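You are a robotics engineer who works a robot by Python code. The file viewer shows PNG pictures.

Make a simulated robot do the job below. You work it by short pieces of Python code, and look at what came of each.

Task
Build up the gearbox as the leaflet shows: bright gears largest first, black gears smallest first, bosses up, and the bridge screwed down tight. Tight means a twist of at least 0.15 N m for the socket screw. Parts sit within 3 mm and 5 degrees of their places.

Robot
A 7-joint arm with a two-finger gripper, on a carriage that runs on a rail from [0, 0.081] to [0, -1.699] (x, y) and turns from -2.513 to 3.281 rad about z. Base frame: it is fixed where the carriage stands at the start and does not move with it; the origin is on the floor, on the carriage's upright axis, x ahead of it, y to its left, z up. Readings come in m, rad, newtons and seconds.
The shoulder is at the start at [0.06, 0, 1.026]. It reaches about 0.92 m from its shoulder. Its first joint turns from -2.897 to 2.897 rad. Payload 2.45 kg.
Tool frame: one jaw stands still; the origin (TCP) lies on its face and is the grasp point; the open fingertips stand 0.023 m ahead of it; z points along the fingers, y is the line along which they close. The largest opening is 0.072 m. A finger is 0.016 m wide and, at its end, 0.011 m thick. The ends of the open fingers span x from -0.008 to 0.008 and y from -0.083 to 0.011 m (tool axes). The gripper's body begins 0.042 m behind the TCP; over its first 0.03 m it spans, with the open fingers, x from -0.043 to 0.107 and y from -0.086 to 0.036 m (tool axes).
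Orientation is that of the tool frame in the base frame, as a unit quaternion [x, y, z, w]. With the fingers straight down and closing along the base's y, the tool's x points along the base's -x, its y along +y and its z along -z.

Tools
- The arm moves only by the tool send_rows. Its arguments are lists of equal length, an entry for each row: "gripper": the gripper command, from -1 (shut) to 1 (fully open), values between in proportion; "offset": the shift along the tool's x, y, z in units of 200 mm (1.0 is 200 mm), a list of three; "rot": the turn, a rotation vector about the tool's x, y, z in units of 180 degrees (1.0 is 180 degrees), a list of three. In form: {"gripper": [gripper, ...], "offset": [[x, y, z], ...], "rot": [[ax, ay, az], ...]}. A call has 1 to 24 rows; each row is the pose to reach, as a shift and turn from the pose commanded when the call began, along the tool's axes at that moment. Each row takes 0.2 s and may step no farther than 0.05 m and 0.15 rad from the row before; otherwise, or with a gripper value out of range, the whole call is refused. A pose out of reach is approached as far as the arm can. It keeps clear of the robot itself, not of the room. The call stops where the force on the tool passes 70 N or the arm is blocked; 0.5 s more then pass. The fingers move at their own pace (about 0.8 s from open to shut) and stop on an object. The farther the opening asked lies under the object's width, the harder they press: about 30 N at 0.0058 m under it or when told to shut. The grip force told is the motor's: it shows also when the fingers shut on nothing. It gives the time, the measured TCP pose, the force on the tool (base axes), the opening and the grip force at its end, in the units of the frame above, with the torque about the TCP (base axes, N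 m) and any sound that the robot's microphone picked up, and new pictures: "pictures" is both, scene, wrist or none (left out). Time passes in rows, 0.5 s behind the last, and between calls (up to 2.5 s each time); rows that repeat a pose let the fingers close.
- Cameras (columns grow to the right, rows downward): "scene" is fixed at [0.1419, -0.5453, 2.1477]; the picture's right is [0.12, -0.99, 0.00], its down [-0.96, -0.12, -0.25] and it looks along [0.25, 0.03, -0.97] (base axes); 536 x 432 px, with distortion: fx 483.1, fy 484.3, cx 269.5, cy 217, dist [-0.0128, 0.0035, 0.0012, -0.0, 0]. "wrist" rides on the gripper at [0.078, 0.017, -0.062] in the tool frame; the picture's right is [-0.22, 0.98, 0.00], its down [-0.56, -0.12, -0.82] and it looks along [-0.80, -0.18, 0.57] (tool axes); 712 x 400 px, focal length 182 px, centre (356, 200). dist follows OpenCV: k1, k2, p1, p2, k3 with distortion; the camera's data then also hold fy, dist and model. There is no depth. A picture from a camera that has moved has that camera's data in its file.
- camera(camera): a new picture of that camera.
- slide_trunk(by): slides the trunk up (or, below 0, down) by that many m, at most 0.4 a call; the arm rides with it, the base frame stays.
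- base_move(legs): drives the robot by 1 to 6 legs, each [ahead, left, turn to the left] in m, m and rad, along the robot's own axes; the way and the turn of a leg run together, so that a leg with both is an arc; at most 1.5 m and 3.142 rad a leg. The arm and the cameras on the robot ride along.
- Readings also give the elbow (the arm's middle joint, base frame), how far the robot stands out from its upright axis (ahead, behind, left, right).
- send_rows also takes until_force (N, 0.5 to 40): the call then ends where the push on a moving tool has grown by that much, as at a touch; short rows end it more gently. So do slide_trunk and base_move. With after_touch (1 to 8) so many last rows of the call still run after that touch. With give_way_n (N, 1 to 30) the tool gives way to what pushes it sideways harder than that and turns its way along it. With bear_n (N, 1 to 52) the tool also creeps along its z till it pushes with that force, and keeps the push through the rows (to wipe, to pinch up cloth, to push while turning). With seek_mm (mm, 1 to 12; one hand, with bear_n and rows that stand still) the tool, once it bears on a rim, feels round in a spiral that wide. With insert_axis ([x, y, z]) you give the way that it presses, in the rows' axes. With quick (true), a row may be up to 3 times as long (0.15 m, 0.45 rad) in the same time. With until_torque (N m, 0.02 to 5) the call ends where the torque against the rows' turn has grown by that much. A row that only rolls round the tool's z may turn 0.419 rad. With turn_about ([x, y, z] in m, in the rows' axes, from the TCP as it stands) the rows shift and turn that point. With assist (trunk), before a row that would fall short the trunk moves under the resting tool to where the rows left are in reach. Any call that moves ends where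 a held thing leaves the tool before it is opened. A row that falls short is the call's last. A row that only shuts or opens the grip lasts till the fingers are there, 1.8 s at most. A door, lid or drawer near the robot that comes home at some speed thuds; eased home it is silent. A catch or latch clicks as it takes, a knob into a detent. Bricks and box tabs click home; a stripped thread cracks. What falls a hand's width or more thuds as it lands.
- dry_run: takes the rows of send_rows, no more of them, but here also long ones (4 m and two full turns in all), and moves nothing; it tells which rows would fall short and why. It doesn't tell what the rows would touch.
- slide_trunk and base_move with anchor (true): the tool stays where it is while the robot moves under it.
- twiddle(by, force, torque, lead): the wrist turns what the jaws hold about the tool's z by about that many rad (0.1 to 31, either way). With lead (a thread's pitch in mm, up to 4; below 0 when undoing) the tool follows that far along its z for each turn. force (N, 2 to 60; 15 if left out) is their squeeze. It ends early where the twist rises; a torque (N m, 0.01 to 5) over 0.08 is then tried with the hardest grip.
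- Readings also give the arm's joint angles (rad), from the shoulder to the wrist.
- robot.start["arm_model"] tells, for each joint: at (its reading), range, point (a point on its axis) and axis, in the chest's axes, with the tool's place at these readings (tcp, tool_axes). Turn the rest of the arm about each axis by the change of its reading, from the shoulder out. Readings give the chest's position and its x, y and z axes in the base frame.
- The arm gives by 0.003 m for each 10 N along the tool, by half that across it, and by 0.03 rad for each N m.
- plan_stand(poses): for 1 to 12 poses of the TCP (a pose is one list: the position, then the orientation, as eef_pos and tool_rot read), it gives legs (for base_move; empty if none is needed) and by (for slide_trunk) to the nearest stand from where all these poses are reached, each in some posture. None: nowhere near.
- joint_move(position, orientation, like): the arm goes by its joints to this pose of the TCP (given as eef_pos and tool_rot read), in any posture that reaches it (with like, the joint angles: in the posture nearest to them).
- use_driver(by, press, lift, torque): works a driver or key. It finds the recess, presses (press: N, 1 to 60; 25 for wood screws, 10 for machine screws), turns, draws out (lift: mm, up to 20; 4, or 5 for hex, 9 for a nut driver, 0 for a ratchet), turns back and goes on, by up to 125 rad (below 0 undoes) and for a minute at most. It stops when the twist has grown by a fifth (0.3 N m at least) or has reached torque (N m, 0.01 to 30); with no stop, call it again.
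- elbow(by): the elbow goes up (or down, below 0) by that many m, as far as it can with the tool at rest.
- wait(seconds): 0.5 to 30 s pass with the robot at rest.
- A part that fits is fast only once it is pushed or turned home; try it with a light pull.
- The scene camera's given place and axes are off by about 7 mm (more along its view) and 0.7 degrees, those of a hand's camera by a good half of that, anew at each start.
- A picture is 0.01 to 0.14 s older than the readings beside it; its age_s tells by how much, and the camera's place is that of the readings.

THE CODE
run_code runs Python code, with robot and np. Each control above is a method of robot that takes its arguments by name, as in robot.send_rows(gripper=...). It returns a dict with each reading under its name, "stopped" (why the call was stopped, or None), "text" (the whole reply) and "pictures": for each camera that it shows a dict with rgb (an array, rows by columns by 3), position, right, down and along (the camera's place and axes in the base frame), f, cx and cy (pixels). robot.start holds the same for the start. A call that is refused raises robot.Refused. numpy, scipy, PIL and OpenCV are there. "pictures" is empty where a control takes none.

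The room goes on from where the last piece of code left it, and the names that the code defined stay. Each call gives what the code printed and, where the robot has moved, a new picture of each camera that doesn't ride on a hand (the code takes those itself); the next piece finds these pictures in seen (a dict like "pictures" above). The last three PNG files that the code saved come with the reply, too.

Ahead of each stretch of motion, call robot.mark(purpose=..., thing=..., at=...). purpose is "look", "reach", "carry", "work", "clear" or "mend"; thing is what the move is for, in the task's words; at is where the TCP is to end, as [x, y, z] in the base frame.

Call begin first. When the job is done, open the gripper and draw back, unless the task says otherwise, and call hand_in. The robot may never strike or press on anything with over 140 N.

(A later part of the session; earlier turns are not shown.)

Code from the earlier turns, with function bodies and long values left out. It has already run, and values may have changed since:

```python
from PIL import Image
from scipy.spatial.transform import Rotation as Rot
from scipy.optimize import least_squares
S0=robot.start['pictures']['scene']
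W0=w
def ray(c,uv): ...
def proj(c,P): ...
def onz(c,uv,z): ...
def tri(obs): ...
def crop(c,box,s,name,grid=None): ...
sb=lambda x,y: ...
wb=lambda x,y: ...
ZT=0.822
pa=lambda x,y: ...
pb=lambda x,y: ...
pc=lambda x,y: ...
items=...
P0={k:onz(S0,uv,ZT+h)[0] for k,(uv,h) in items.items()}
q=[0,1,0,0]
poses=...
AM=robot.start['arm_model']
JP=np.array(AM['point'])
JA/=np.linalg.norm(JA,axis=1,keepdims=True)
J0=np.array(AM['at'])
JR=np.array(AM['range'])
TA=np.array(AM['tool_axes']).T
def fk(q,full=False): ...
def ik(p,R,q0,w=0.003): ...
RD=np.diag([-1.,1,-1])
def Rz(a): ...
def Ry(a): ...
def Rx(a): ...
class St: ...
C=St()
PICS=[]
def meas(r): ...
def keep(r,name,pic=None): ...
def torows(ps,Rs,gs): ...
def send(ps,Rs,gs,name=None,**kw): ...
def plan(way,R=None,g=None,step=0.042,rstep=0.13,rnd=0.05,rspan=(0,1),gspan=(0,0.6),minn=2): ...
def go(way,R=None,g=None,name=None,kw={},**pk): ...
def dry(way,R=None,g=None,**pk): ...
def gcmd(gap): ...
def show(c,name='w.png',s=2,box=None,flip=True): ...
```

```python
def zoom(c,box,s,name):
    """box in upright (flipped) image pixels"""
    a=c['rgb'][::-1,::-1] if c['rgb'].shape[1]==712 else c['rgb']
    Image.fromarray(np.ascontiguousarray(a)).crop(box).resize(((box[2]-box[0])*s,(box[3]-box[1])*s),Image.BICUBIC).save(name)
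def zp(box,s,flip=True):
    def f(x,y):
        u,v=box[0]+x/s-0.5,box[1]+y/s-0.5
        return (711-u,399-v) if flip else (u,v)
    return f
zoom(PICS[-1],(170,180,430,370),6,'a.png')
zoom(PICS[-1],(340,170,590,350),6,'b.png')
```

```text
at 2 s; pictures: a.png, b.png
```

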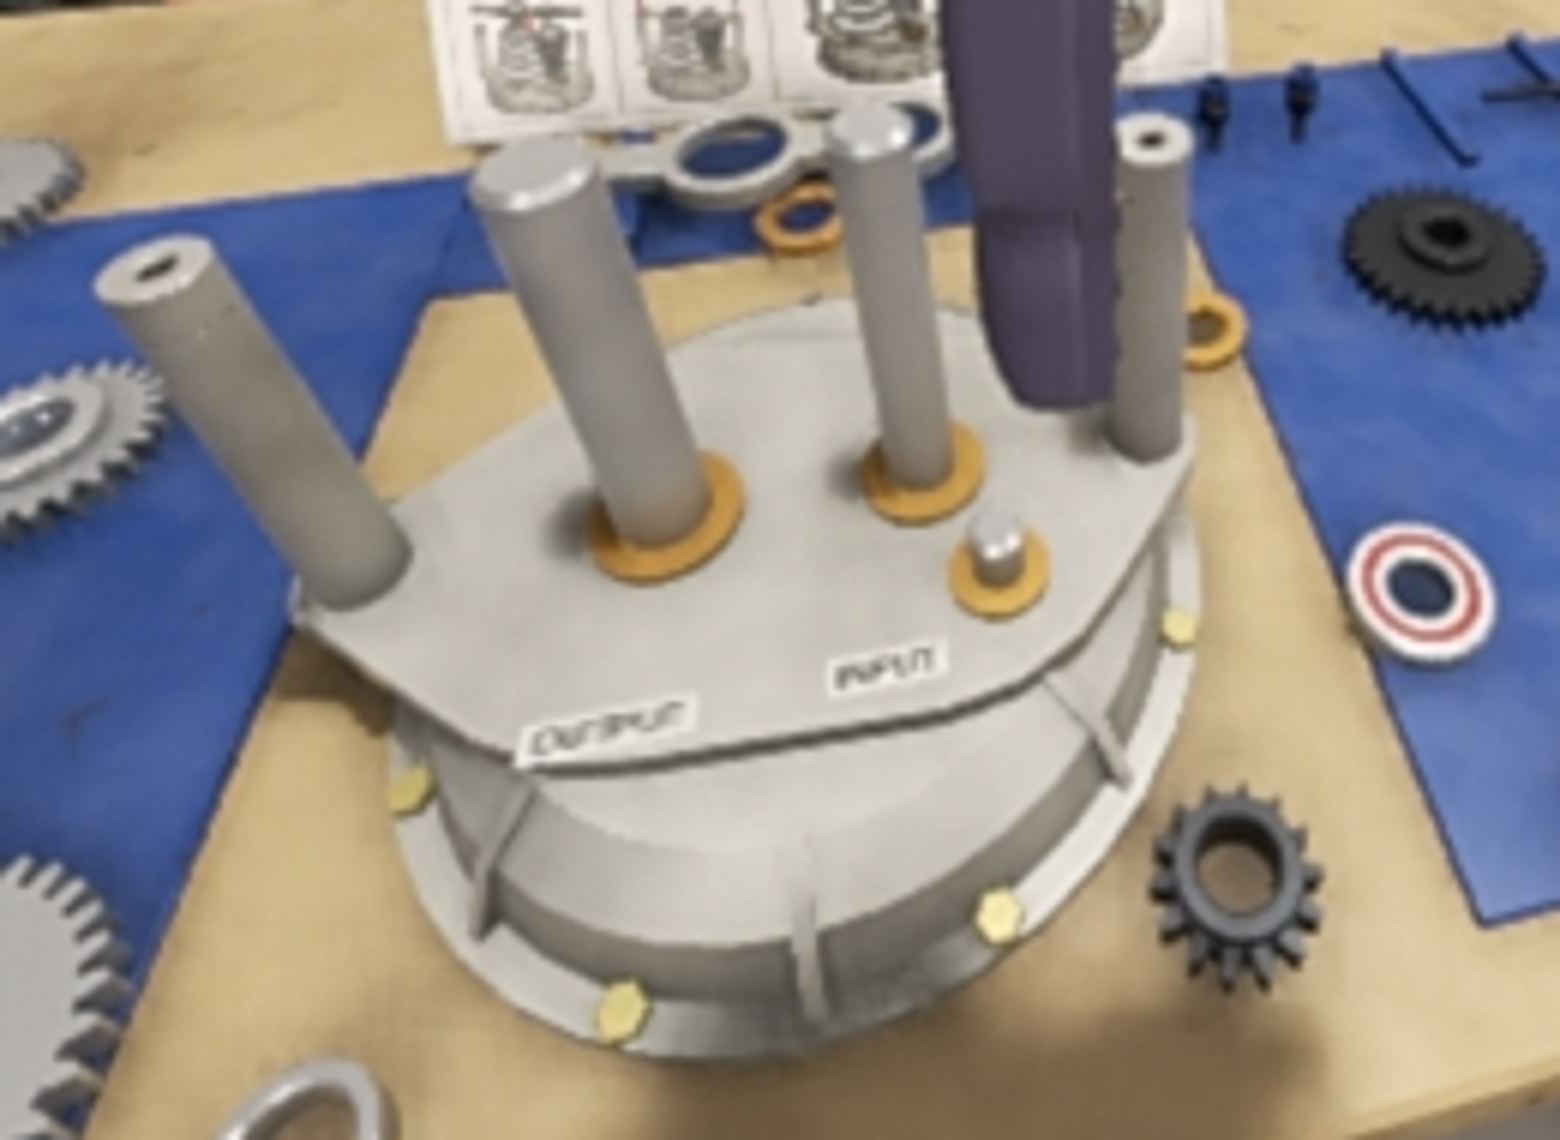

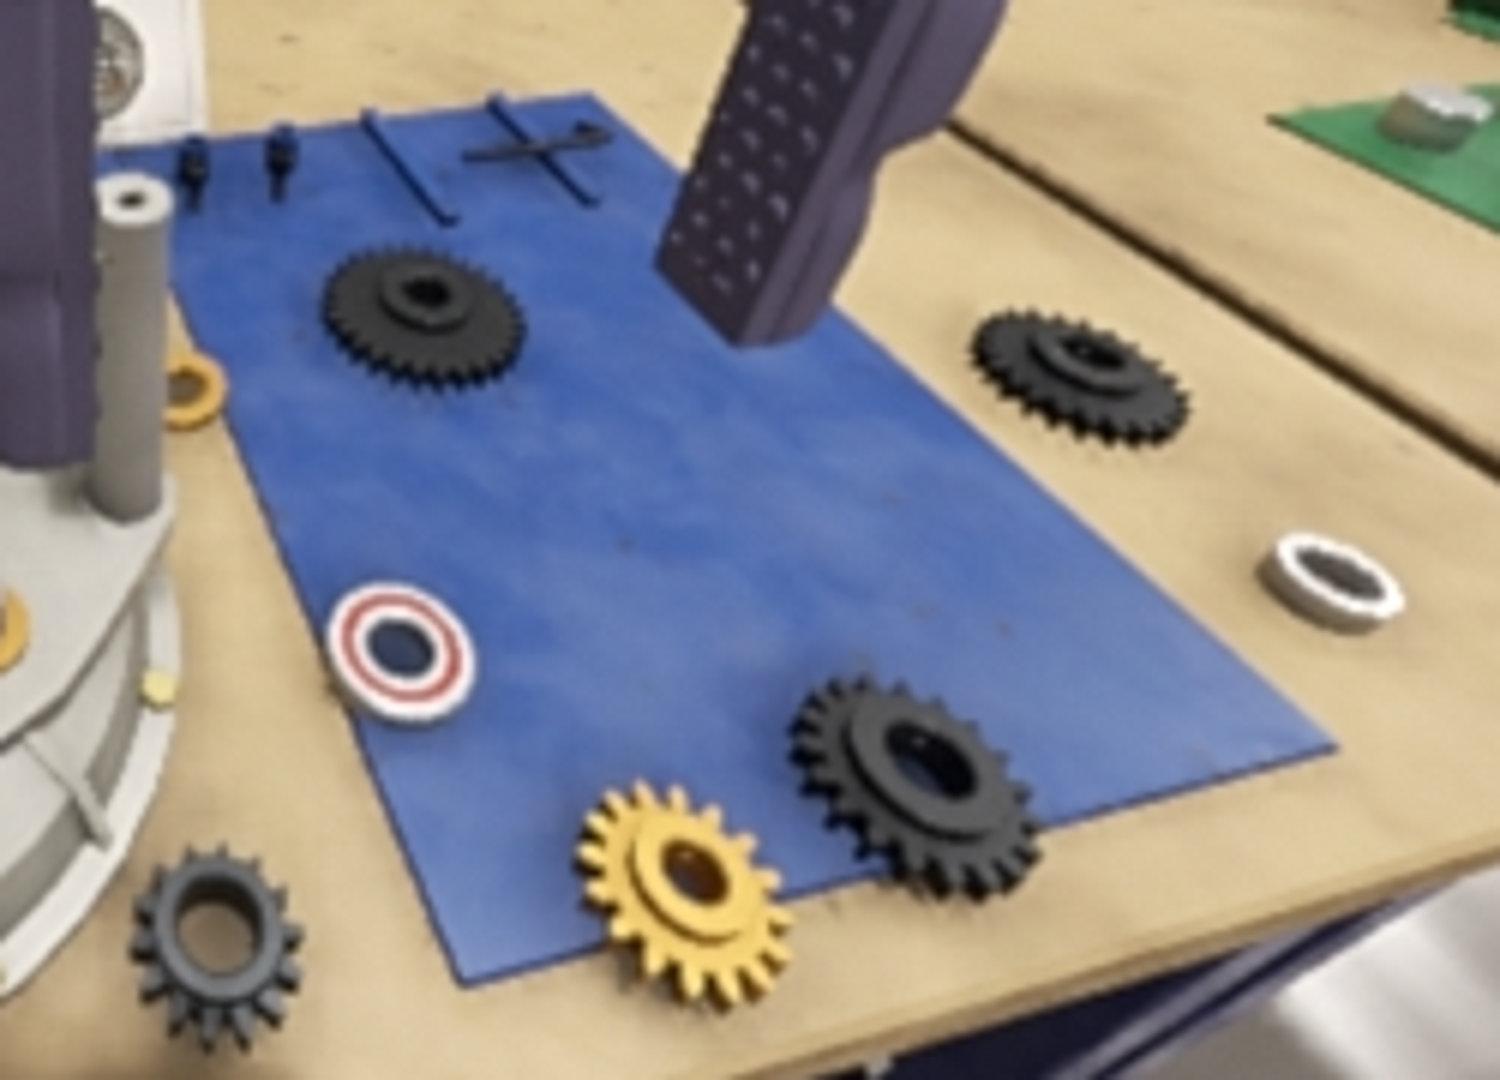

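```python
W1=PICS[-1]
za=zp((170,180,430,370),6); zb_=zp((340,170,590,350),6); zw=lambda x,y:(711-(x/2-0.5),399-(y/2-0.5))
w0=lambda x,y:(230+x/5-0.5,110+y/5-0.5)
for c in PICS:
    print(c['tR'].T@(c['position']-c['tp']), c['tR'].T@c['right'],c['tR'].T@c['down'],c['tR'].T@c['along'])
OBS={
'matL_nl':[('S',sb(59,677)),(0,wb(1081,226))],
'matL_nr':[('S',sb(518,728)),(0,w0(952,123))],
'matR_nl':[('S',pa(1207,1104)),(0,w0(440,213)),(1,zb_(461,986))],
'matR_nr':[('S',pb(977,1372)),(0,w0(66,282)),(1,zb_(1337,746))],
'matR_fr':[('S',pb(1024,138)),(0,w0(325,543)),(1,zb_(591,92))],
'matL_in':[('S',pc(928,541)),(1,za(428,299))],
'K1':[('S',pa(998,992)),(1,za(1238,862))],
'pinion':[('S',pb(230,1262)),(1,zb_(698,872))],
'redR':[('S',pa(1316,801)),(0,w0(453,318)),(1,zb_(401,648))],
'steelR':[('S',pb(1165,1244)),(1,zb_(1340,574))],
'K4':[('S',pb(405,548)),(1,zb_(426,290))],
'postL':[('S',pa(138,342)),(0,w0(913,476)),(1,za(157,268))],
'postR':[('S',pa(1066,437)),(0,w0(563,516)),(1,za(1151,138))],
'shL':[('S',pa(466,360)),(1,za(535,168))],
'shR':[('S',pa(778,392)),(1,za(872,125))],
'pin':[('S',pa(843,663)),(1,za(996,530))],
'bolt1':[('S',pa(240,665)),(0,w0(860,255)),(1,za(407,790))],
'bolt2':[('S',pa(440,922)),(0,w0(760,199)),(1,za(620,1014))],
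'bolt3':[('S',pa(773,960)),(0,w0(621,221)),(1,za(997,916))],
'bolt4':[('S',pa(1035,753)),(0,w0(556,300)),(1,za(1180,627))],
}
def camS(d,base=S0):
    R=Rot.from_rotvec(d[3:6]).as_matrix(); c=dict(base)
    c['position']=S0['position']+d[:3]
    for k in('right','down','along'): c[k]=R@S0[k]
    return c
def camW(c0,d,e=np.zeros(6)):
    c=dict(c0); T=c0['tR']; R=Rot.from_rotvec(e[3:]).as_matrix()@T@Rot.from_rotvec(d[3:6]).as_matrix()@T.T
    c['position']=c0['position']+T@d[:3]+e[:3]
    for k in('right','down','along'): c[k]=R@c0[k]
    return c
def BA():
    names=list(OBS); n=len(PICS)
    X0=np.array([tri([((S0 if i=='S' else PICS[i]),uv) for i,uv in OBS[k]])[0] for k in names])
    def f(x):
        cs={'S':camS(x[:6])}
        for i in range(n): cs[i]=camW(PICS[i],x[6:12],x[12+6*i:18+6*i])
        X=x[12+6*n:].reshape(-1,3); r=[]
        for j,k in enumerate(names):
            for i,uv in OBS[k]: r+=list((proj(cs[i],X[j])[0]-uv)/0.35)
        return np.r_[r,x[:3]/0.006,x[3:6]/0.008,x[6:9]/0.003,x[9:12]/0.005,(x[12:12+6*n].reshape(-1,6)/np.array([.0005]*3+[.002]*3)).ravel()]
    s=least_squares(f,np.r_[np.zeros(12+6*n),X0.ravel()],loss='soft_l1',x_scale=0.001)
    cov=np.linalg.inv(s.jac.T@s.jac); sd=np.sqrt(np.diag(cov))
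    print('scene',s.x[:6],'wrist',s.x[6:12],sd[6:12],'rms',np.sqrt(np.mean(s.fun**2)))
    X=dict(zip(names,s.x[12+6*n:].reshape(-1,3)))
    for j,k in enumerate(names): print(k,X[k],sd[12+6*n+3*j:15+6*n+3*j])
    return s.x[:6],s.x[6:12],X
dS,dW,X=BA()
```

```text
[ 0.0796  0.0172 -0.062 ] [-0.2199  0.9755  0.0016] [-0.5605 -0.1251 -0.8187] [-0.7985 -0.1808  0.5742]
[ 0.0776  0.0165 -0.0622] [-0.2201  0.9755  0.0012] [-0.5628 -0.126  -0.8169] [-0.7968 -0.1804  0.5767]
scene [-0.0015 -0.0041  0.0045  0.0021  0.0012 -0.0109] wrist [-0.0004  0.0009  0.0009  0.0024  0.0001 -0.0072] [0.0029 0.003  0.003  0.0045 0.0034 0.005 ] rms 0.3693604449665232
matL_nl [0.3324 0.0564 0.8187] [0.0046 0.0047 0.0058]
matL_nr [ 0.3323 -0.2708  0.8209] [0.0038 0.0039 0.0048]
matR_nl [ 0.3324 -0.6106  0.8221] [0.0035 0.0038 0.0045]
matR_nr [ 0.3327 -0.9067  0.8236] [0.004  0.0042 0.0045]
matR_fr [ 0.7359 -0.9068  0.8253] [0.0052 0.0048 0.0051]
matL_in [ 0.644  -0.2708  0.8211] [0.0045 0.0043 0.0049]
K1 [ 0.3541 -0.5496  0.8396] [0.0037 0.0037 0.0059]
pinion [ 0.3364 -0.6761  0.8461] [0.0035 0.0038 0.0045]
redR [ 0.4173 -0.6315  0.8365] [0.0037 0.0038 0.0044]
steelR [ 0.3753 -0.9591  0.8357] [0.0042 0.0044 0.0046]
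K4 [ 0.5669 -0.712   0.8463] [0.0042 0.0041 0.0045]
postL [ 0.4687 -0.3173  0.9905] [0.0035 0.0036 0.0036]
postR [ 0.47   -0.5516  0.9905] [0.0035 0.0035 0.0036]
shL [ 0.4692 -0.4021  1.0052] [0.0035 0.0035 0.0035]
shR [ 0.4693 -0.4799  1.0059] [0.0035 0.0034 0.0035]
pin [ 0.4292 -0.4988  0.8914] [0.0037 0.0036 0.0044]
bolt1 [ 0.4235 -0.3281  0.8307] [0.0037 0.0038 0.0042]
bolt2 [ 0.3578 -0.3939  0.8306] [0.0035 0.0037 0.0044]
bolt3 [ 0.3581 -0.4867  0.8311] [0.0036 0.0036 0.0048]
bolt4 [ 0.4241 -0.553   0.8299] [0.0038 0.0037 0.0049]
at 2 s; pictures: none, as the robot has not moved
```

```python
from PIL import ImageDraw
# nominal mount
MR=np.array([[-0.2200,0.9755,0.0],[-0.5617,-0.1256,-0.8178],[-0.7977,-0.1806,0.5754]]).T
MR=Rot.from_matrix(MR).as_matrix(); MP=np.array([0.078,0.017,-0.062])
def camT(d,p=np.zeros(3),R=np.eye(3)):
    M=R@Rot.from_rotvec(d[3:6]).as_matrix()@MR
    return dict(position=p+R@(MP+d[:3]),right=M[:,0],down=M[:,1],along=M[:,2],f=181.6,cx=356.,cy=200.)
def overlay(rgb,cam,curves,box,s,name,cols=None,gain=1):
    fl=rgb.shape[1]==712
    a=rgb[::-1,::-1] if fl else rgb
    if gain!=1: a=(255*(a/255.)**(1/gain)).astype(np.uint8)
    im=Image.fromarray(np.ascontiguousarray(a)).crop(box).resize(((box[2]-box[0])*s,(box[3]-box[1])*s),Image.BICUBIC)
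    d=ImageDraw.Draw(im)
    for j,cv in enumerate(curves):
        uv=proj(cam,cv)
        if fl: uv=np.array([711,399])-uv
        uv=(uv+0.5-box[:2])*s
        col=(cols[j] if cols else ['red','lime','cyan','yellow','magenta'][j%5])
        if len(uv)==1: d.ellipse([uv[0,0]-3,uv[0,1]-3,uv[0,0]+3,uv[0,1]+3],outline=col)
        else: d.line([tuple(x) for x in uv],fill=col,width=1)
    im.save(name)
def pad(y,z0=-0.02): return np.array([[0.008,y,z0],[0.008,y,0.023],[-0.008,y,0.023],[-0.008,y,z0]])
def tipend(y0,y1): return np.array([[0.008,y0,0.023],[0.008,y1,0.023],[-0.008,y1,0.023],[-0.008,y0,0.023],[0.008,y0,0.023]])
cv=[pad(0),pad(-0.072),tipend(0,0.011),tipend(-0.072,-0.083)]
overlay(W1['rgb'],camT(np.zeros(6)),cv,(310,120,530,260),7,'a.png',gain=1.6)
overlay(W0['rgb'],camT(np.zeros(6)),[],(310,120,530,260),7,'b.png',gain=1.6)
```

```text
at 2 s; pictures: a.png, b.png
```

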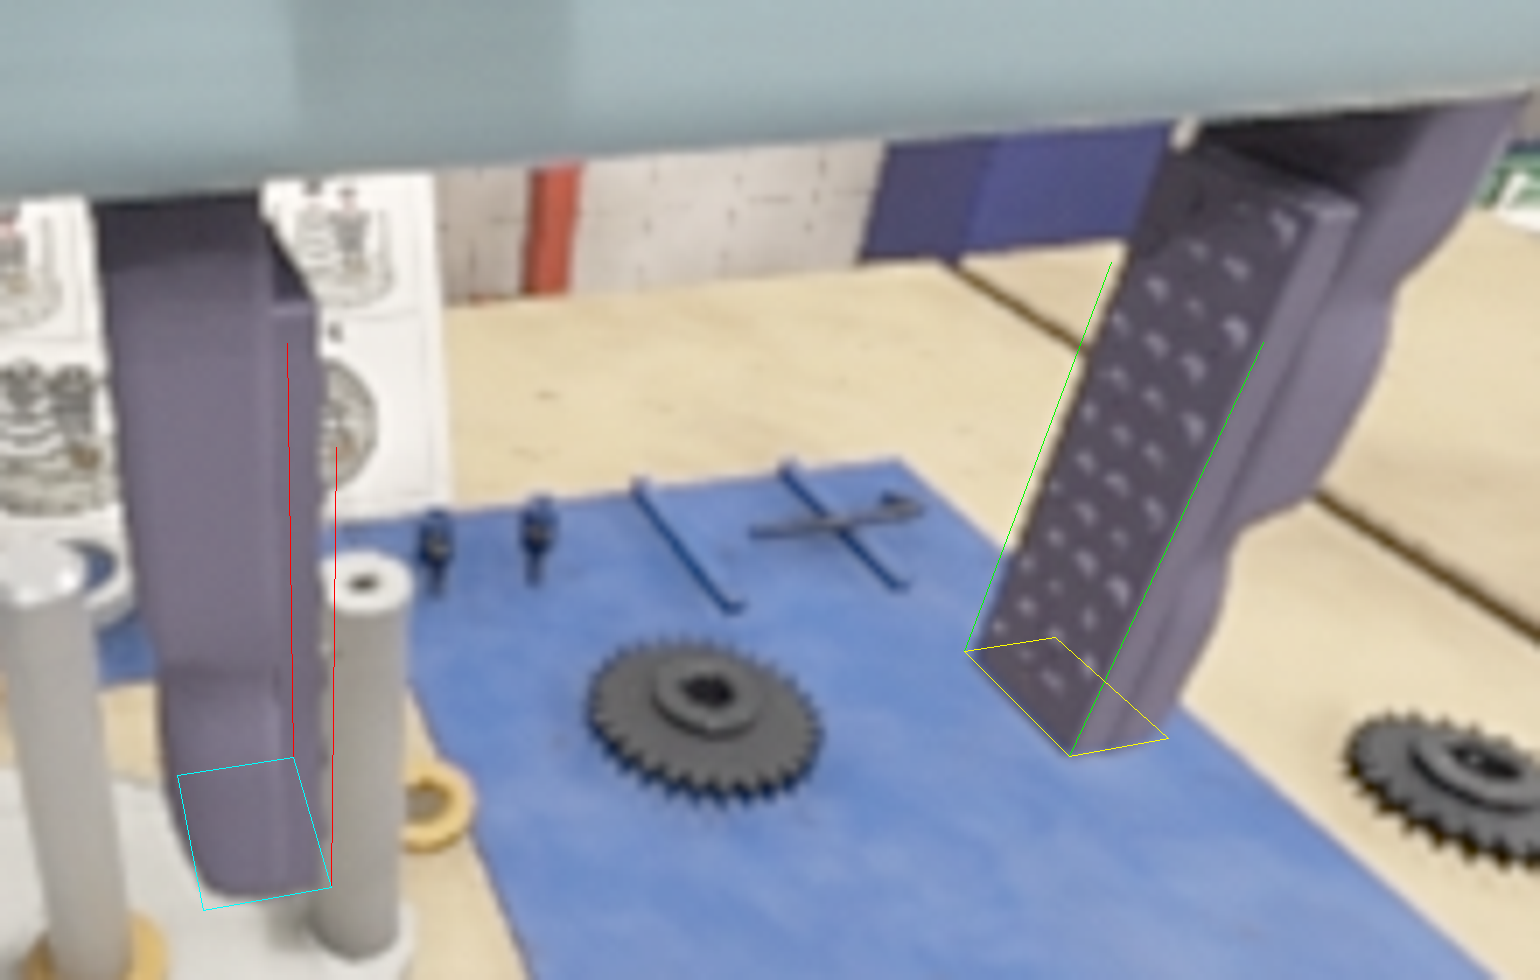

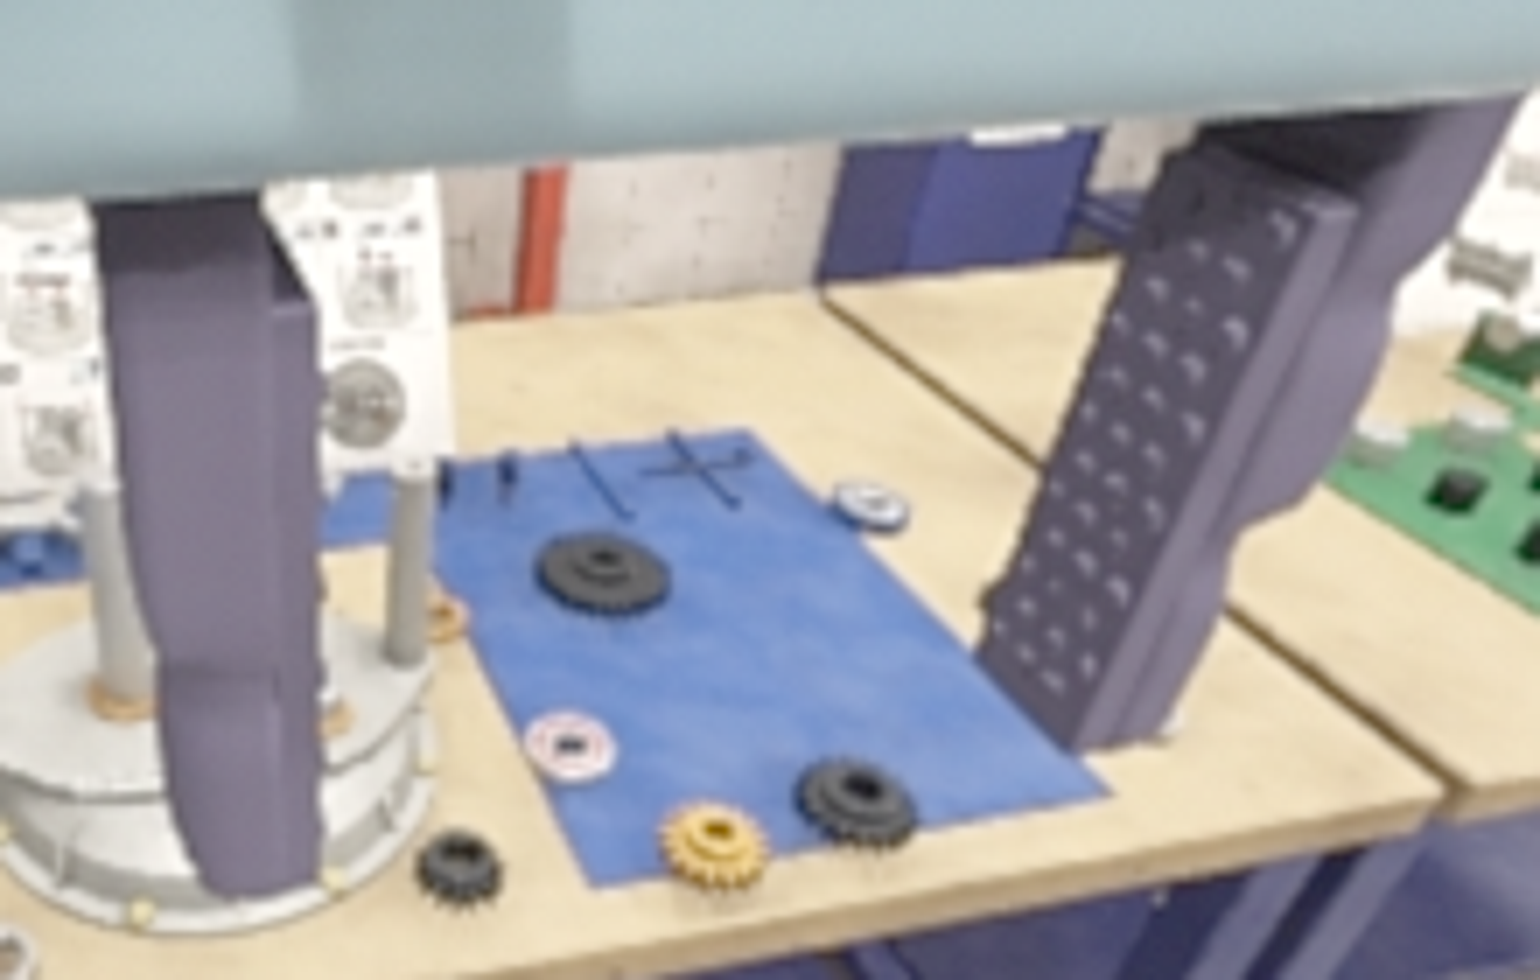

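```python
r=go([[0.348,-0.528,1.0],[0.354,-0.531,0.895]],g=gcmd(0.046),name='k1b')
show(PICS[-1]); zoom(PICS[-1],(290,180,470,330),8,'a.png')
```

```text
k1b stop None pos [ 0.3552 -0.5309  0.8958] err mm [1.2 0.1 0.8] rot err deg [0.11 0.   0.  ] F [0.3, -0.5, -0.5] T [-0.03, -0.02, -0.02] gap 0.0465 grip 0.1 q [0.97, 0.88, -0.164, 1.403, -0.11, 1.025, -1.456] {}
at 4 s; pictures: scene, w.png, a.png
```

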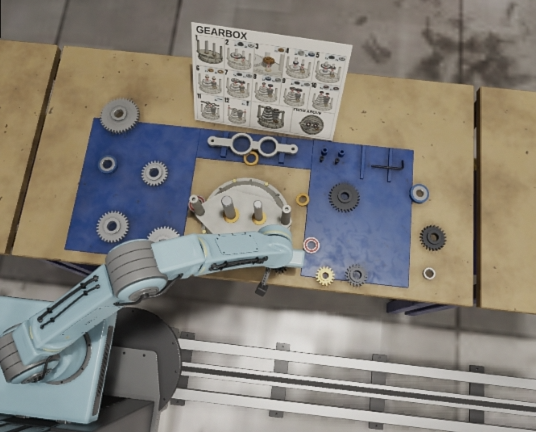

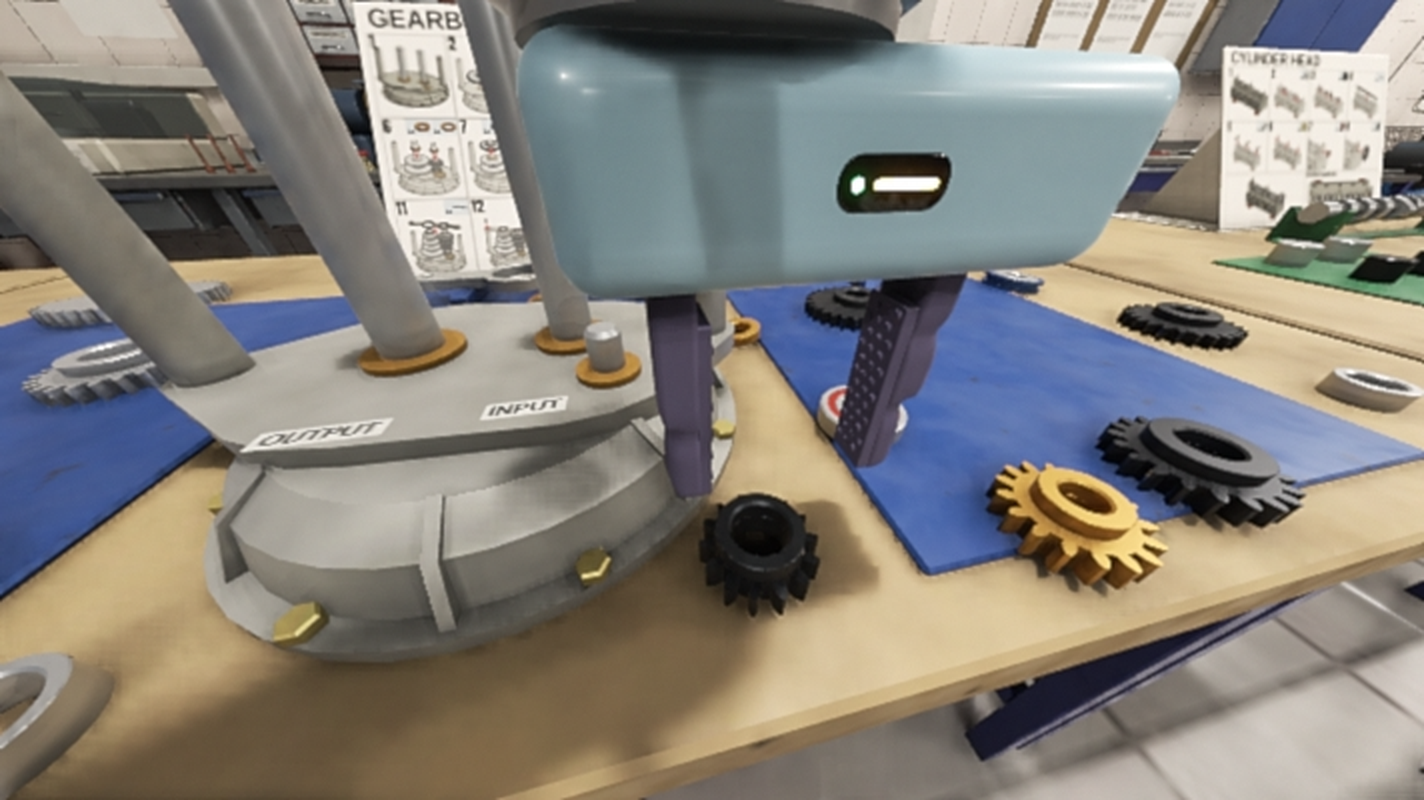

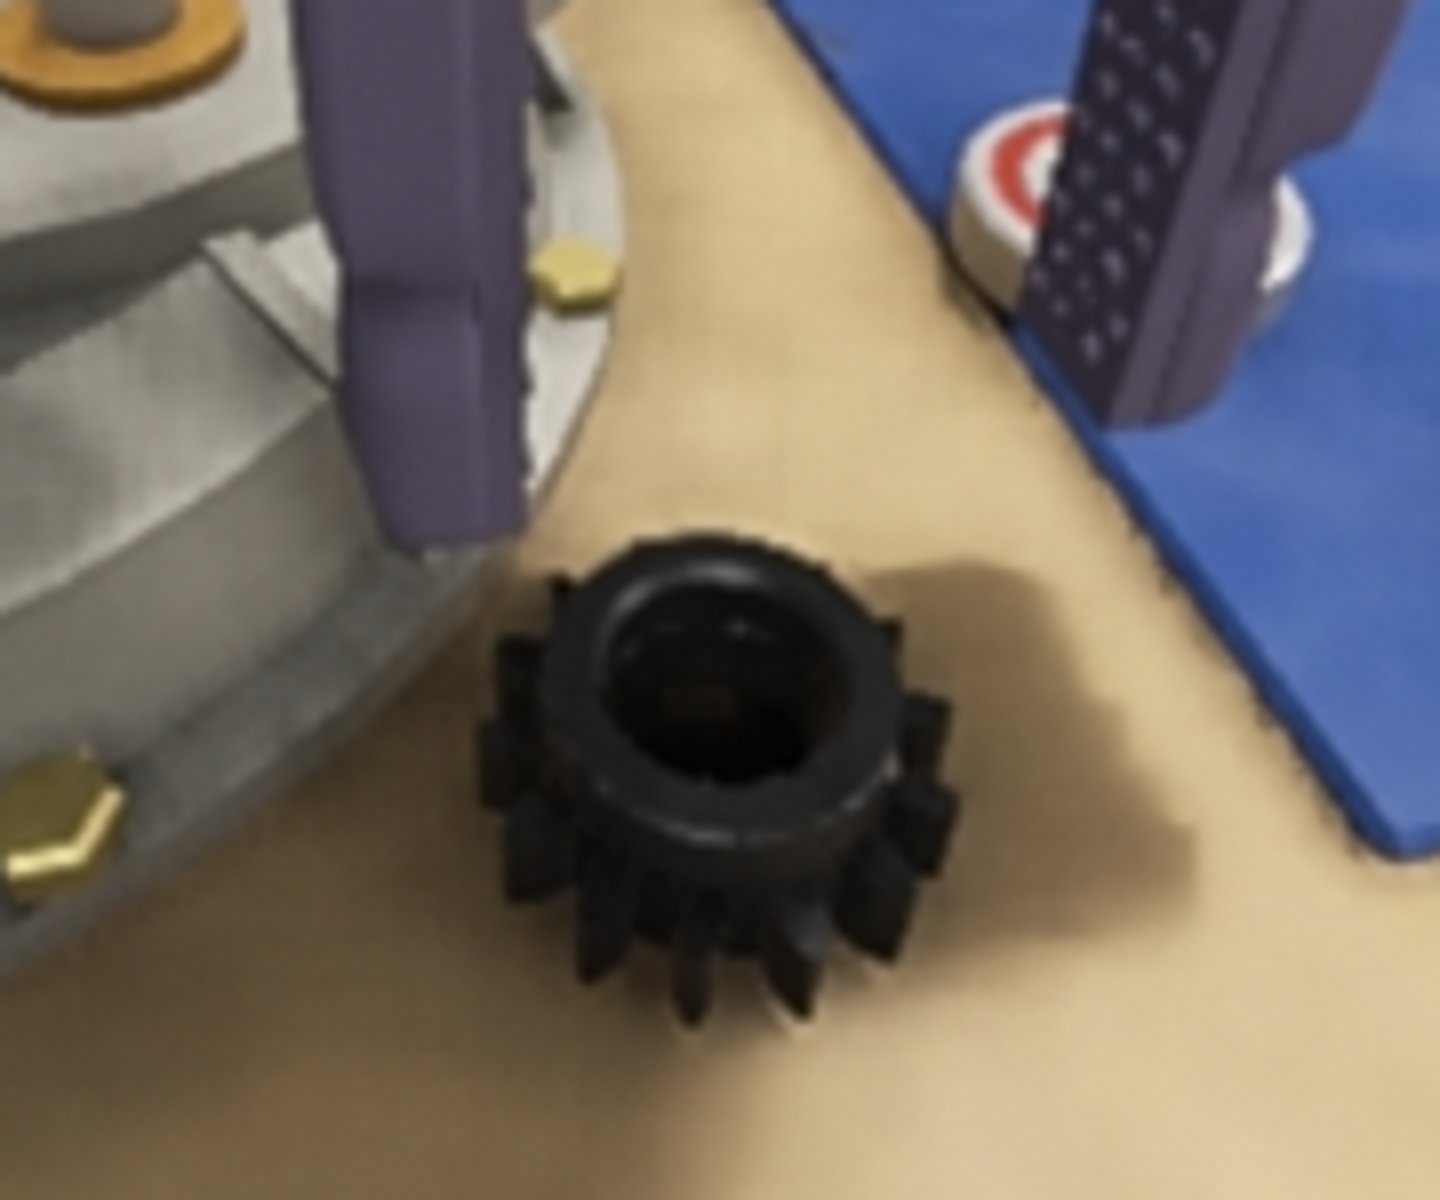

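```python
W2=PICS[-1]
overlay(W2['rgb'],camW(W2,dW),[X[k][None] for k in X],(90,140,390,340),5,'a.png')
overlay(W2['rgb'],camW(W2,dW),[X[k][None] for k in X],(440,150,712,310),6,'b.png')
overlay(W2['rgb'],camW(W2,dW),[X[k][None] for k in X],(335,235,425,320),12,'c.png',gain=2.2)
```

```text
at 4 s; pictures: a.png, b.png, c.png
```

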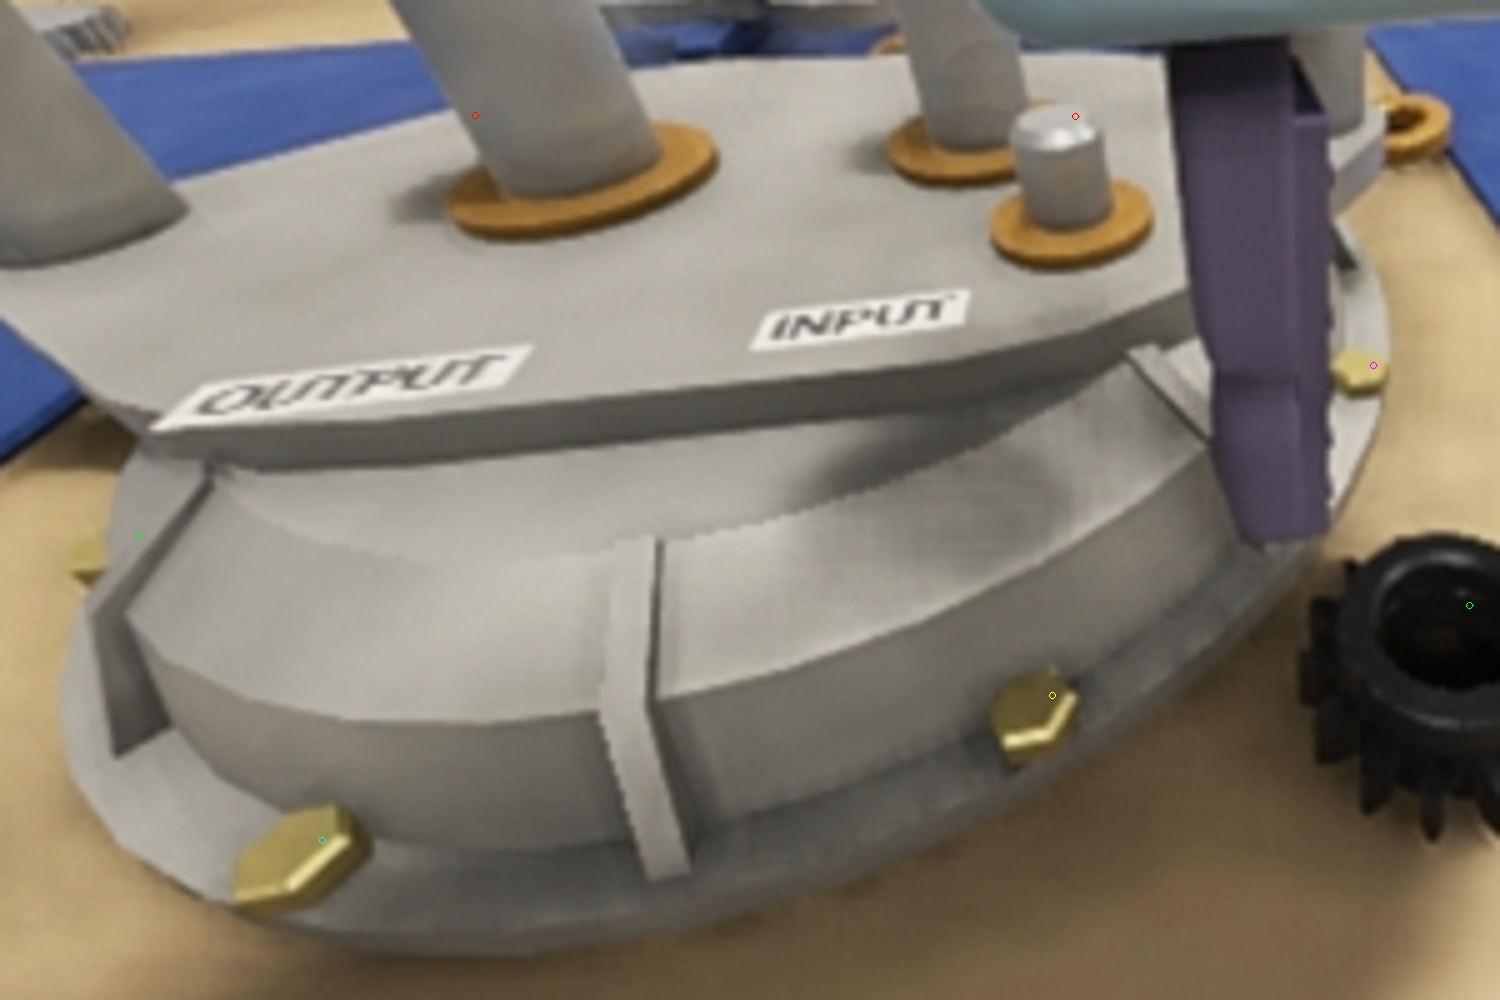

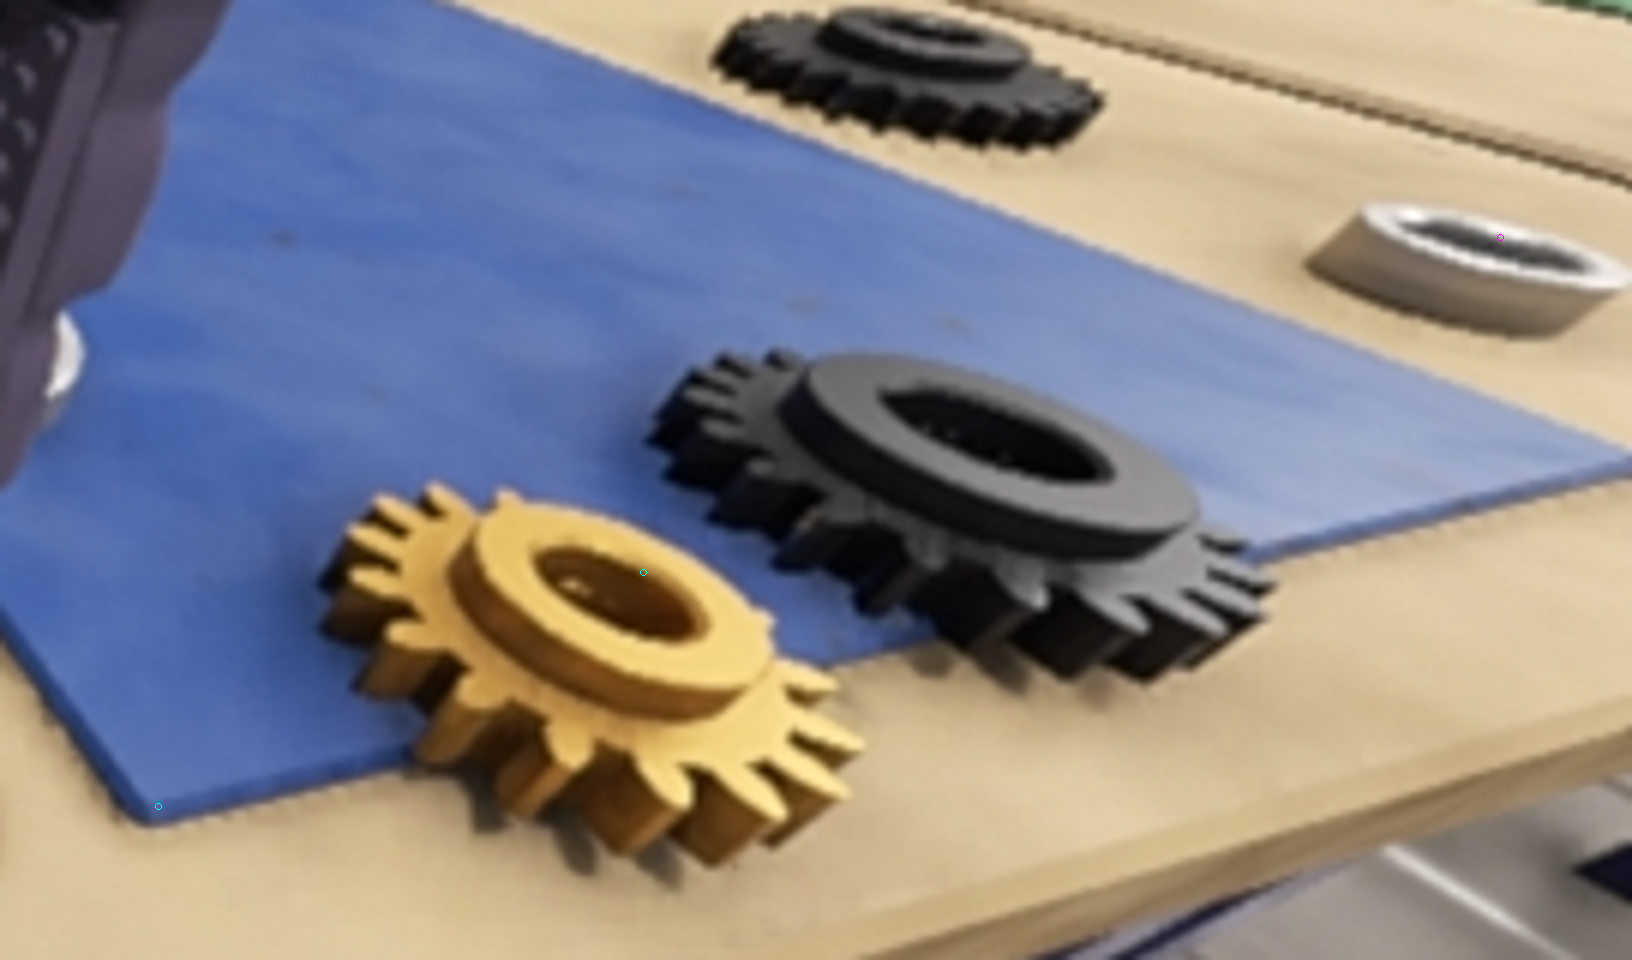

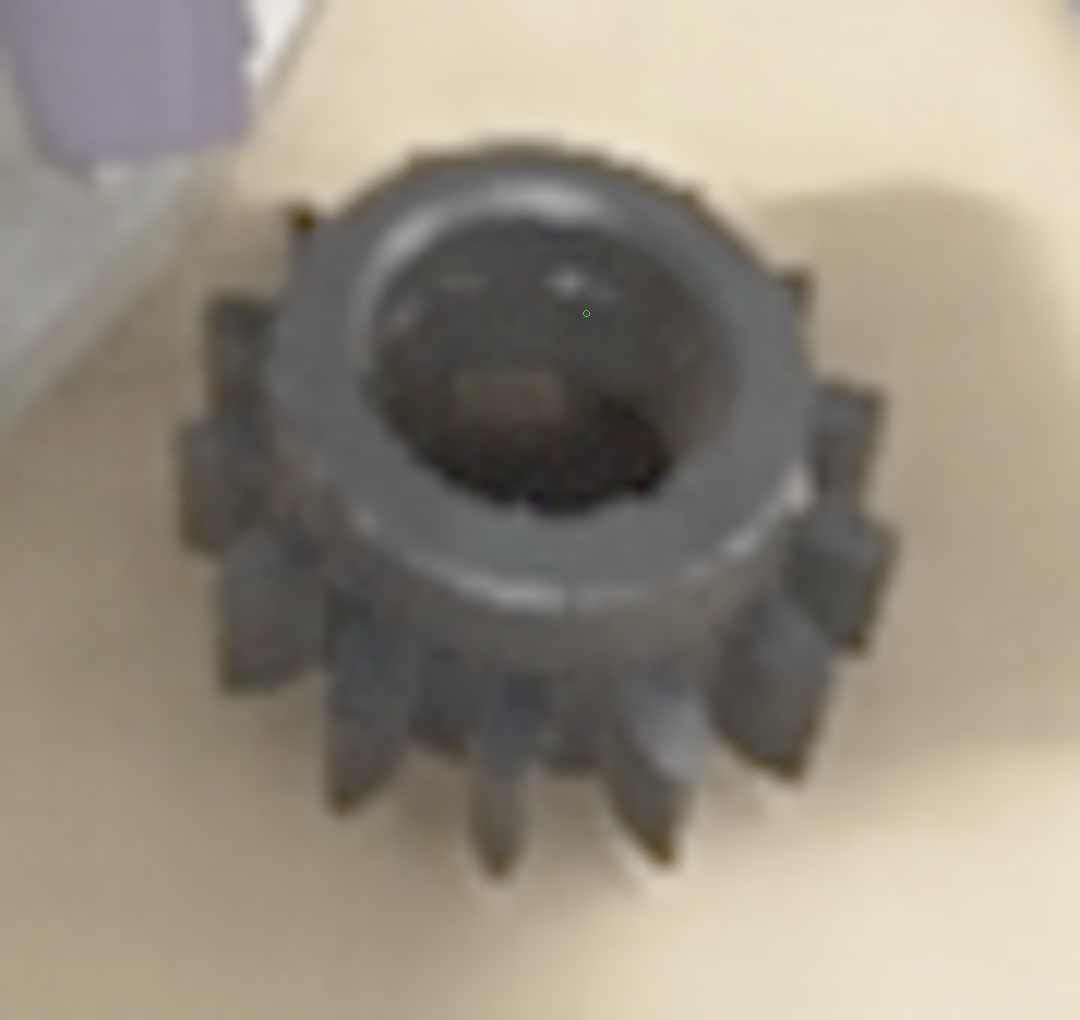

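```python
for c in PICS:
    M=np.c_[c['right'],c['down'],c['along']]; Rc=M@MR.T; pc_=c['position']-Rc@MP
    pf,Rf=fk(c['q']); pf=pf+[0,0,1.0262]
    e=lambda R:np.round(Rot.from_matrix(R@c['cR'].T).as_rotvec()*1e3,1)
    print(c['name'],'cam',np.round((pc_-c['cp'])*1e3,1),e(Rc),'eef',np.round((c['tp']-c['cp'])*1e3,1),e(c['tR']),'fk',np.round((pf-c['cp'])*1e3,1),e(Rf))
z1=zp((90,140,390,340),5); z2=zp((440,150,712,310),6); z3=zp((335,235,425,320),12)
OBS['bolt2'].append((2,z1(290,850)));OBS['bolt3'].append((2,z1(1030,706)));OBS['bolt4'].append((2,z1(1360,365)));OBS['pin'].append((2,z1(1056,119)))
OBS['matR_nl'].append((2,z2(146,812)));OBS['pinion'].append((2,z2(619,592)));OBS['steelR'].append((2,z2(1494,243)));OBS['K1'].append((2,z3(543,352)))
OBS['lab1']=[(1,za(514,765)),(2,z1(152,431))];OBS['lab2']=[(1,za(701,693)),(2,z1(533,346))];OBS['lab3']=[(1,za(828,697)),(2,z1(750,349))];OBS['lab4']=[(1,za(949,641)),(2,z1(971,289))]
OBS['K2']=[('S',pb(516,1255)),(1,zb_(930,762)),(2,z2(996,434))]
del OBS['bolt1']
zf=zp((310,120,530,260),7)
FOBS=[([0.008,0,0.023],1,zf(318,885)),([0.008,-0.072,0.023],-1,zf(1078,756)),([-0.008,-0.072,0.023],-1,zf(974,655)),([0.008,-0.0465,0.023],-1,zp((290,180,470,330),8)(1108,428)),([-0.008,-0.0465,0.023],-1,zp((290,180,470,330),8)(1016,322))]
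def toolpose(c):
    M=np.c_[c['right'],c['down'],c['along']]; Rc=Rot.from_matrix(M@MR.T); pc_=c['position']-Rc.as_matrix()@MP
    R=Rot.concatenate([Rc,Rot.from_matrix(c['tR'])]).mean().as_matrix()
    return (pc_+c['tp'])/2,R
def camW(c0,d=None,e=None):
    d=dW if d is None else d
    e=c0.get('e',np.zeros(6)) if e is None else e
    if 'ap' not in c0: c0['ap'],c0['aR']=toolpose(c0)
    c=camT(d,c0['ap']+e[:3],Rot.from_rotvec(e[3:]).as_matrix()@c0['aR']); c['rgb']=c0['rgb']; return c
def BA(verbose=True):
    names=list(OBS); used=sorted({i for k in names for i,_ in OBS[k] if i!='S'}); n=len(used)
    X0=np.array([tri([((S0 if i=='S' else PICS[i]),uv) for i,uv in OBS[k]])[0] for k in names])
    def f(x):
        cs={'S':camS(x[:6])}
        for j,i in enumerate(used): cs[i]=camW(PICS[i],x[6:12],x[13+6*j:19+6*j])
        X=x[13+6*n:].reshape(-1,3); r=[]
        for j,k in enumerate(names):
            for i,uv in OBS[k]: r+=list((proj(cs[i],X[j])[0]-uv)/0.35)
        ct=camT(x[6:12])
        for P,sg,uv in FOBS: r+=list((proj(ct,np.array(P)+[0,sg*x[12],0])[0]-uv)/0.7)
        return np.r_[r,x[:3]/0.006,x[3:6]/0.008,x[6:9]/0.003,x[9:12]/0.005,(x[12]-0.0006)/0.0005,(x[13:13+6*n].reshape(-1,6)/np.array([.0004]*3+[.0012]*3)).ravel()]
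    s=least_squares(f,np.r_[np.zeros(13+6*n),X0.ravel()],loss='soft_l1',x_scale=0.001)
    cov=np.linalg.inv(s.jac.T@s.jac); sd=np.sqrt(np.diag(cov))
    print('scene',s.x[:6],'wrist',s.x[6:13],sd[6:12],'rms',np.sqrt(np.mean(s.fun**2)))
    X=dict(zip(names,s.x[13+6*n:].reshape(-1,3)))
    for j,i in enumerate(used): PICS[i]['e']=s.x[13+6*j:19+6*j]
    if verbose:
      for j,k in enumerate(names): print(k,X[k],sd[13+6*n+3*j:16+6*n+3*j],[np.round(proj(camS(s.x[:6]) if i=='S' else camW(PICS[i],s.x[6:12]),X[k])[0]-uv,1).tolist() for i,uv in OBS[k]])
    return s.x[:6],s.x[6:12],X
dS,dW,X=BA()
```

```text
start cam [-0.8  0.7  0.4] [ 0.8 -3.3  2.1] eef [0.8 0.6 0.3] [ 2. -2.  2.] fk [0.6 0.1 0.4] [-1.  -1.3  0. ]
k1a cam [0.9 0.6 1.1] [ 1.8 -0.4  1.9] eef [0.6 1.1 1. ] [ 2. -2.  2.] fk [1.3 0.8 1. ] [0.  0.2 1.1]
k1b cam [-1.4  2.8  0.6] [ 4.7 -2.7  2.6] eef [1.2 0.1 0.8] [2. 0. 0.] fk [-0.   0.7 -0.4] [4.4 2.4 0.3]
scene [-0.0024 -0.0074  0.0031  0.0046  0.0007 -0.0104] wrist [ 0.0003 -0.001   0.0002 -0.0006 -0.0004 -0.0084  0.0007] [0.0009 0.0007 0.0011 0.0029 0.002  0.0037] rms 0.5055176989384107
matL_nl [0.3315 0.0555 0.8218] [0.003  0.0027 0.004 ] [[-0.1, 0.0], [-0.1, 0.0]]
matL_nr [ 0.3317 -0.2711  0.8229] [0.0021 0.0015 0.0034] [[-0.2, -0.0], [-0.3, -0.0]]
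matR_nl [ 0.3316 -0.6098  0.8252] [0.0012 0.0012 0.0018] [[0.0, 0.1], [-0.1, 0.5], [0.1, 0.2], [-0.0, -0.1]]
matR_nr [ 0.3325 -0.9059  0.8235] [0.0017 0.0019 0.0022] [[-0.1, -0.2], [-0.1, -0.2], [-0.0, 0.0]]
matR_fr [ 0.7351 -0.9057  0.8255] [0.0029 0.0026 0.0028] [[0.0, 0.0], [0.1, 0.0], [0.0, 0.0]]
matL_in [ 0.6425 -0.2709  0.8237] [0.0027 0.0019 0.0031] [[0.0, -0.0], [0.0, -0.0]]
K1 [ 0.3543 -0.5498  0.838 ] [0.0014 0.001  0.0019] [[0.2, -0.1], [0.0, -0.1], [0.0, 0.0]]
pinion [ 0.3367 -0.6768  0.844 ] [0.0012 0.0015 0.0016] [[0.3, 0.1], [0.3, -0.1], [-0.0, 0.0]]
redR [ 0.4167 -0.6311  0.8374] [0.0016 0.0013 0.0026] [[-0.0, 0.0], [0.1, -0.1], [-0.1, 0.1]]
steelR [ 0.3751 -0.9582  0.8355] [0.0018 0.0019 0.0018] [[-0.0, 0.1], [-0.0, -0.0], [0.0, 0.0]]
K4 [ 0.5661 -0.7114  0.8471] [0.0021 0.0017 0.0026] [[-0.1, -0.1], [-0.1, -0.0]]
postL [ 0.4676 -0.3179  0.9923] [0.0018 0.0013 0.0017] [[-0.1, 0.1], [0.1, -0.1], [-0.1, 0.1]]
postR [ 0.4691 -0.5518  0.9915] [0.0017 0.0012 0.0017] [[0.0, 0.0], [0.4, -0.1], [-0.1, 0.1]]
shL [ 0.4683 -0.4025  1.0065] [0.0018 0.0012 0.0017] [[0.1, -0.0], [0.0, -0.0]]
shR [ 0.4684 -0.4803  1.007 ] [0.0018 0.0011 0.0017] [[0.1, 0.0], [0.1, -0.0]]
pin [ 0.4284 -0.4988  0.8926] [0.0013 0.0009 0.0013] [[-0.0, 0.0], [-0.0, 0.0], [0.0, -0.0]]
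bolt2 [ 0.3577 -0.394   0.8318] [0.0013 0.0011 0.0015] [[0.0, -0.1], [-0.3, -0.1], [-0.0, 0.6], [0.0, -0.1]]
bolt3 [ 0.3575 -0.4867  0.8323] [0.0014 0.0009 0.002 ] [[0.0, -0.2], [0.3, 0.1], [-0.3, -0.1], [0.0, -0.0]]
bolt4 [ 0.4227 -0.5525  0.8328] [0.0015 0.001  0.0017] [[0.0, -0.0], [-0.0, 0.6], [0.0, -0.1], [-0.0, -0.1]]
lab1 [ 0.4032 -0.3707  0.8686] [0.0015 0.0013 0.0015] [[0.1, -0.3], [-0.1, 0.1]]
lab2 [ 0.4113 -0.4158  0.87  ] [0.0016 0.0012 0.0015] [[0.2, -0.2], [-0.1, 0.1]]
lab3 [ 0.4035 -0.4492  0.8697] [0.0015 0.001  0.0015] [[0.1, -0.1], [-0.0, 0.0]]
lab4 [ 0.4114 -0.4817  0.871 ] [0.0016 0.0009 0.0015] [[0.3, -0.1], [-0.1, 0.1]]
K2 [ 0.3477 -0.7608  0.8453] [0.0013 0.0014 0.0015] [[-0.1, 0.3], [-0.2, 0.1], [0.1, 0.0]]
at 4 s; pictures: none, as the robot has not moved
```

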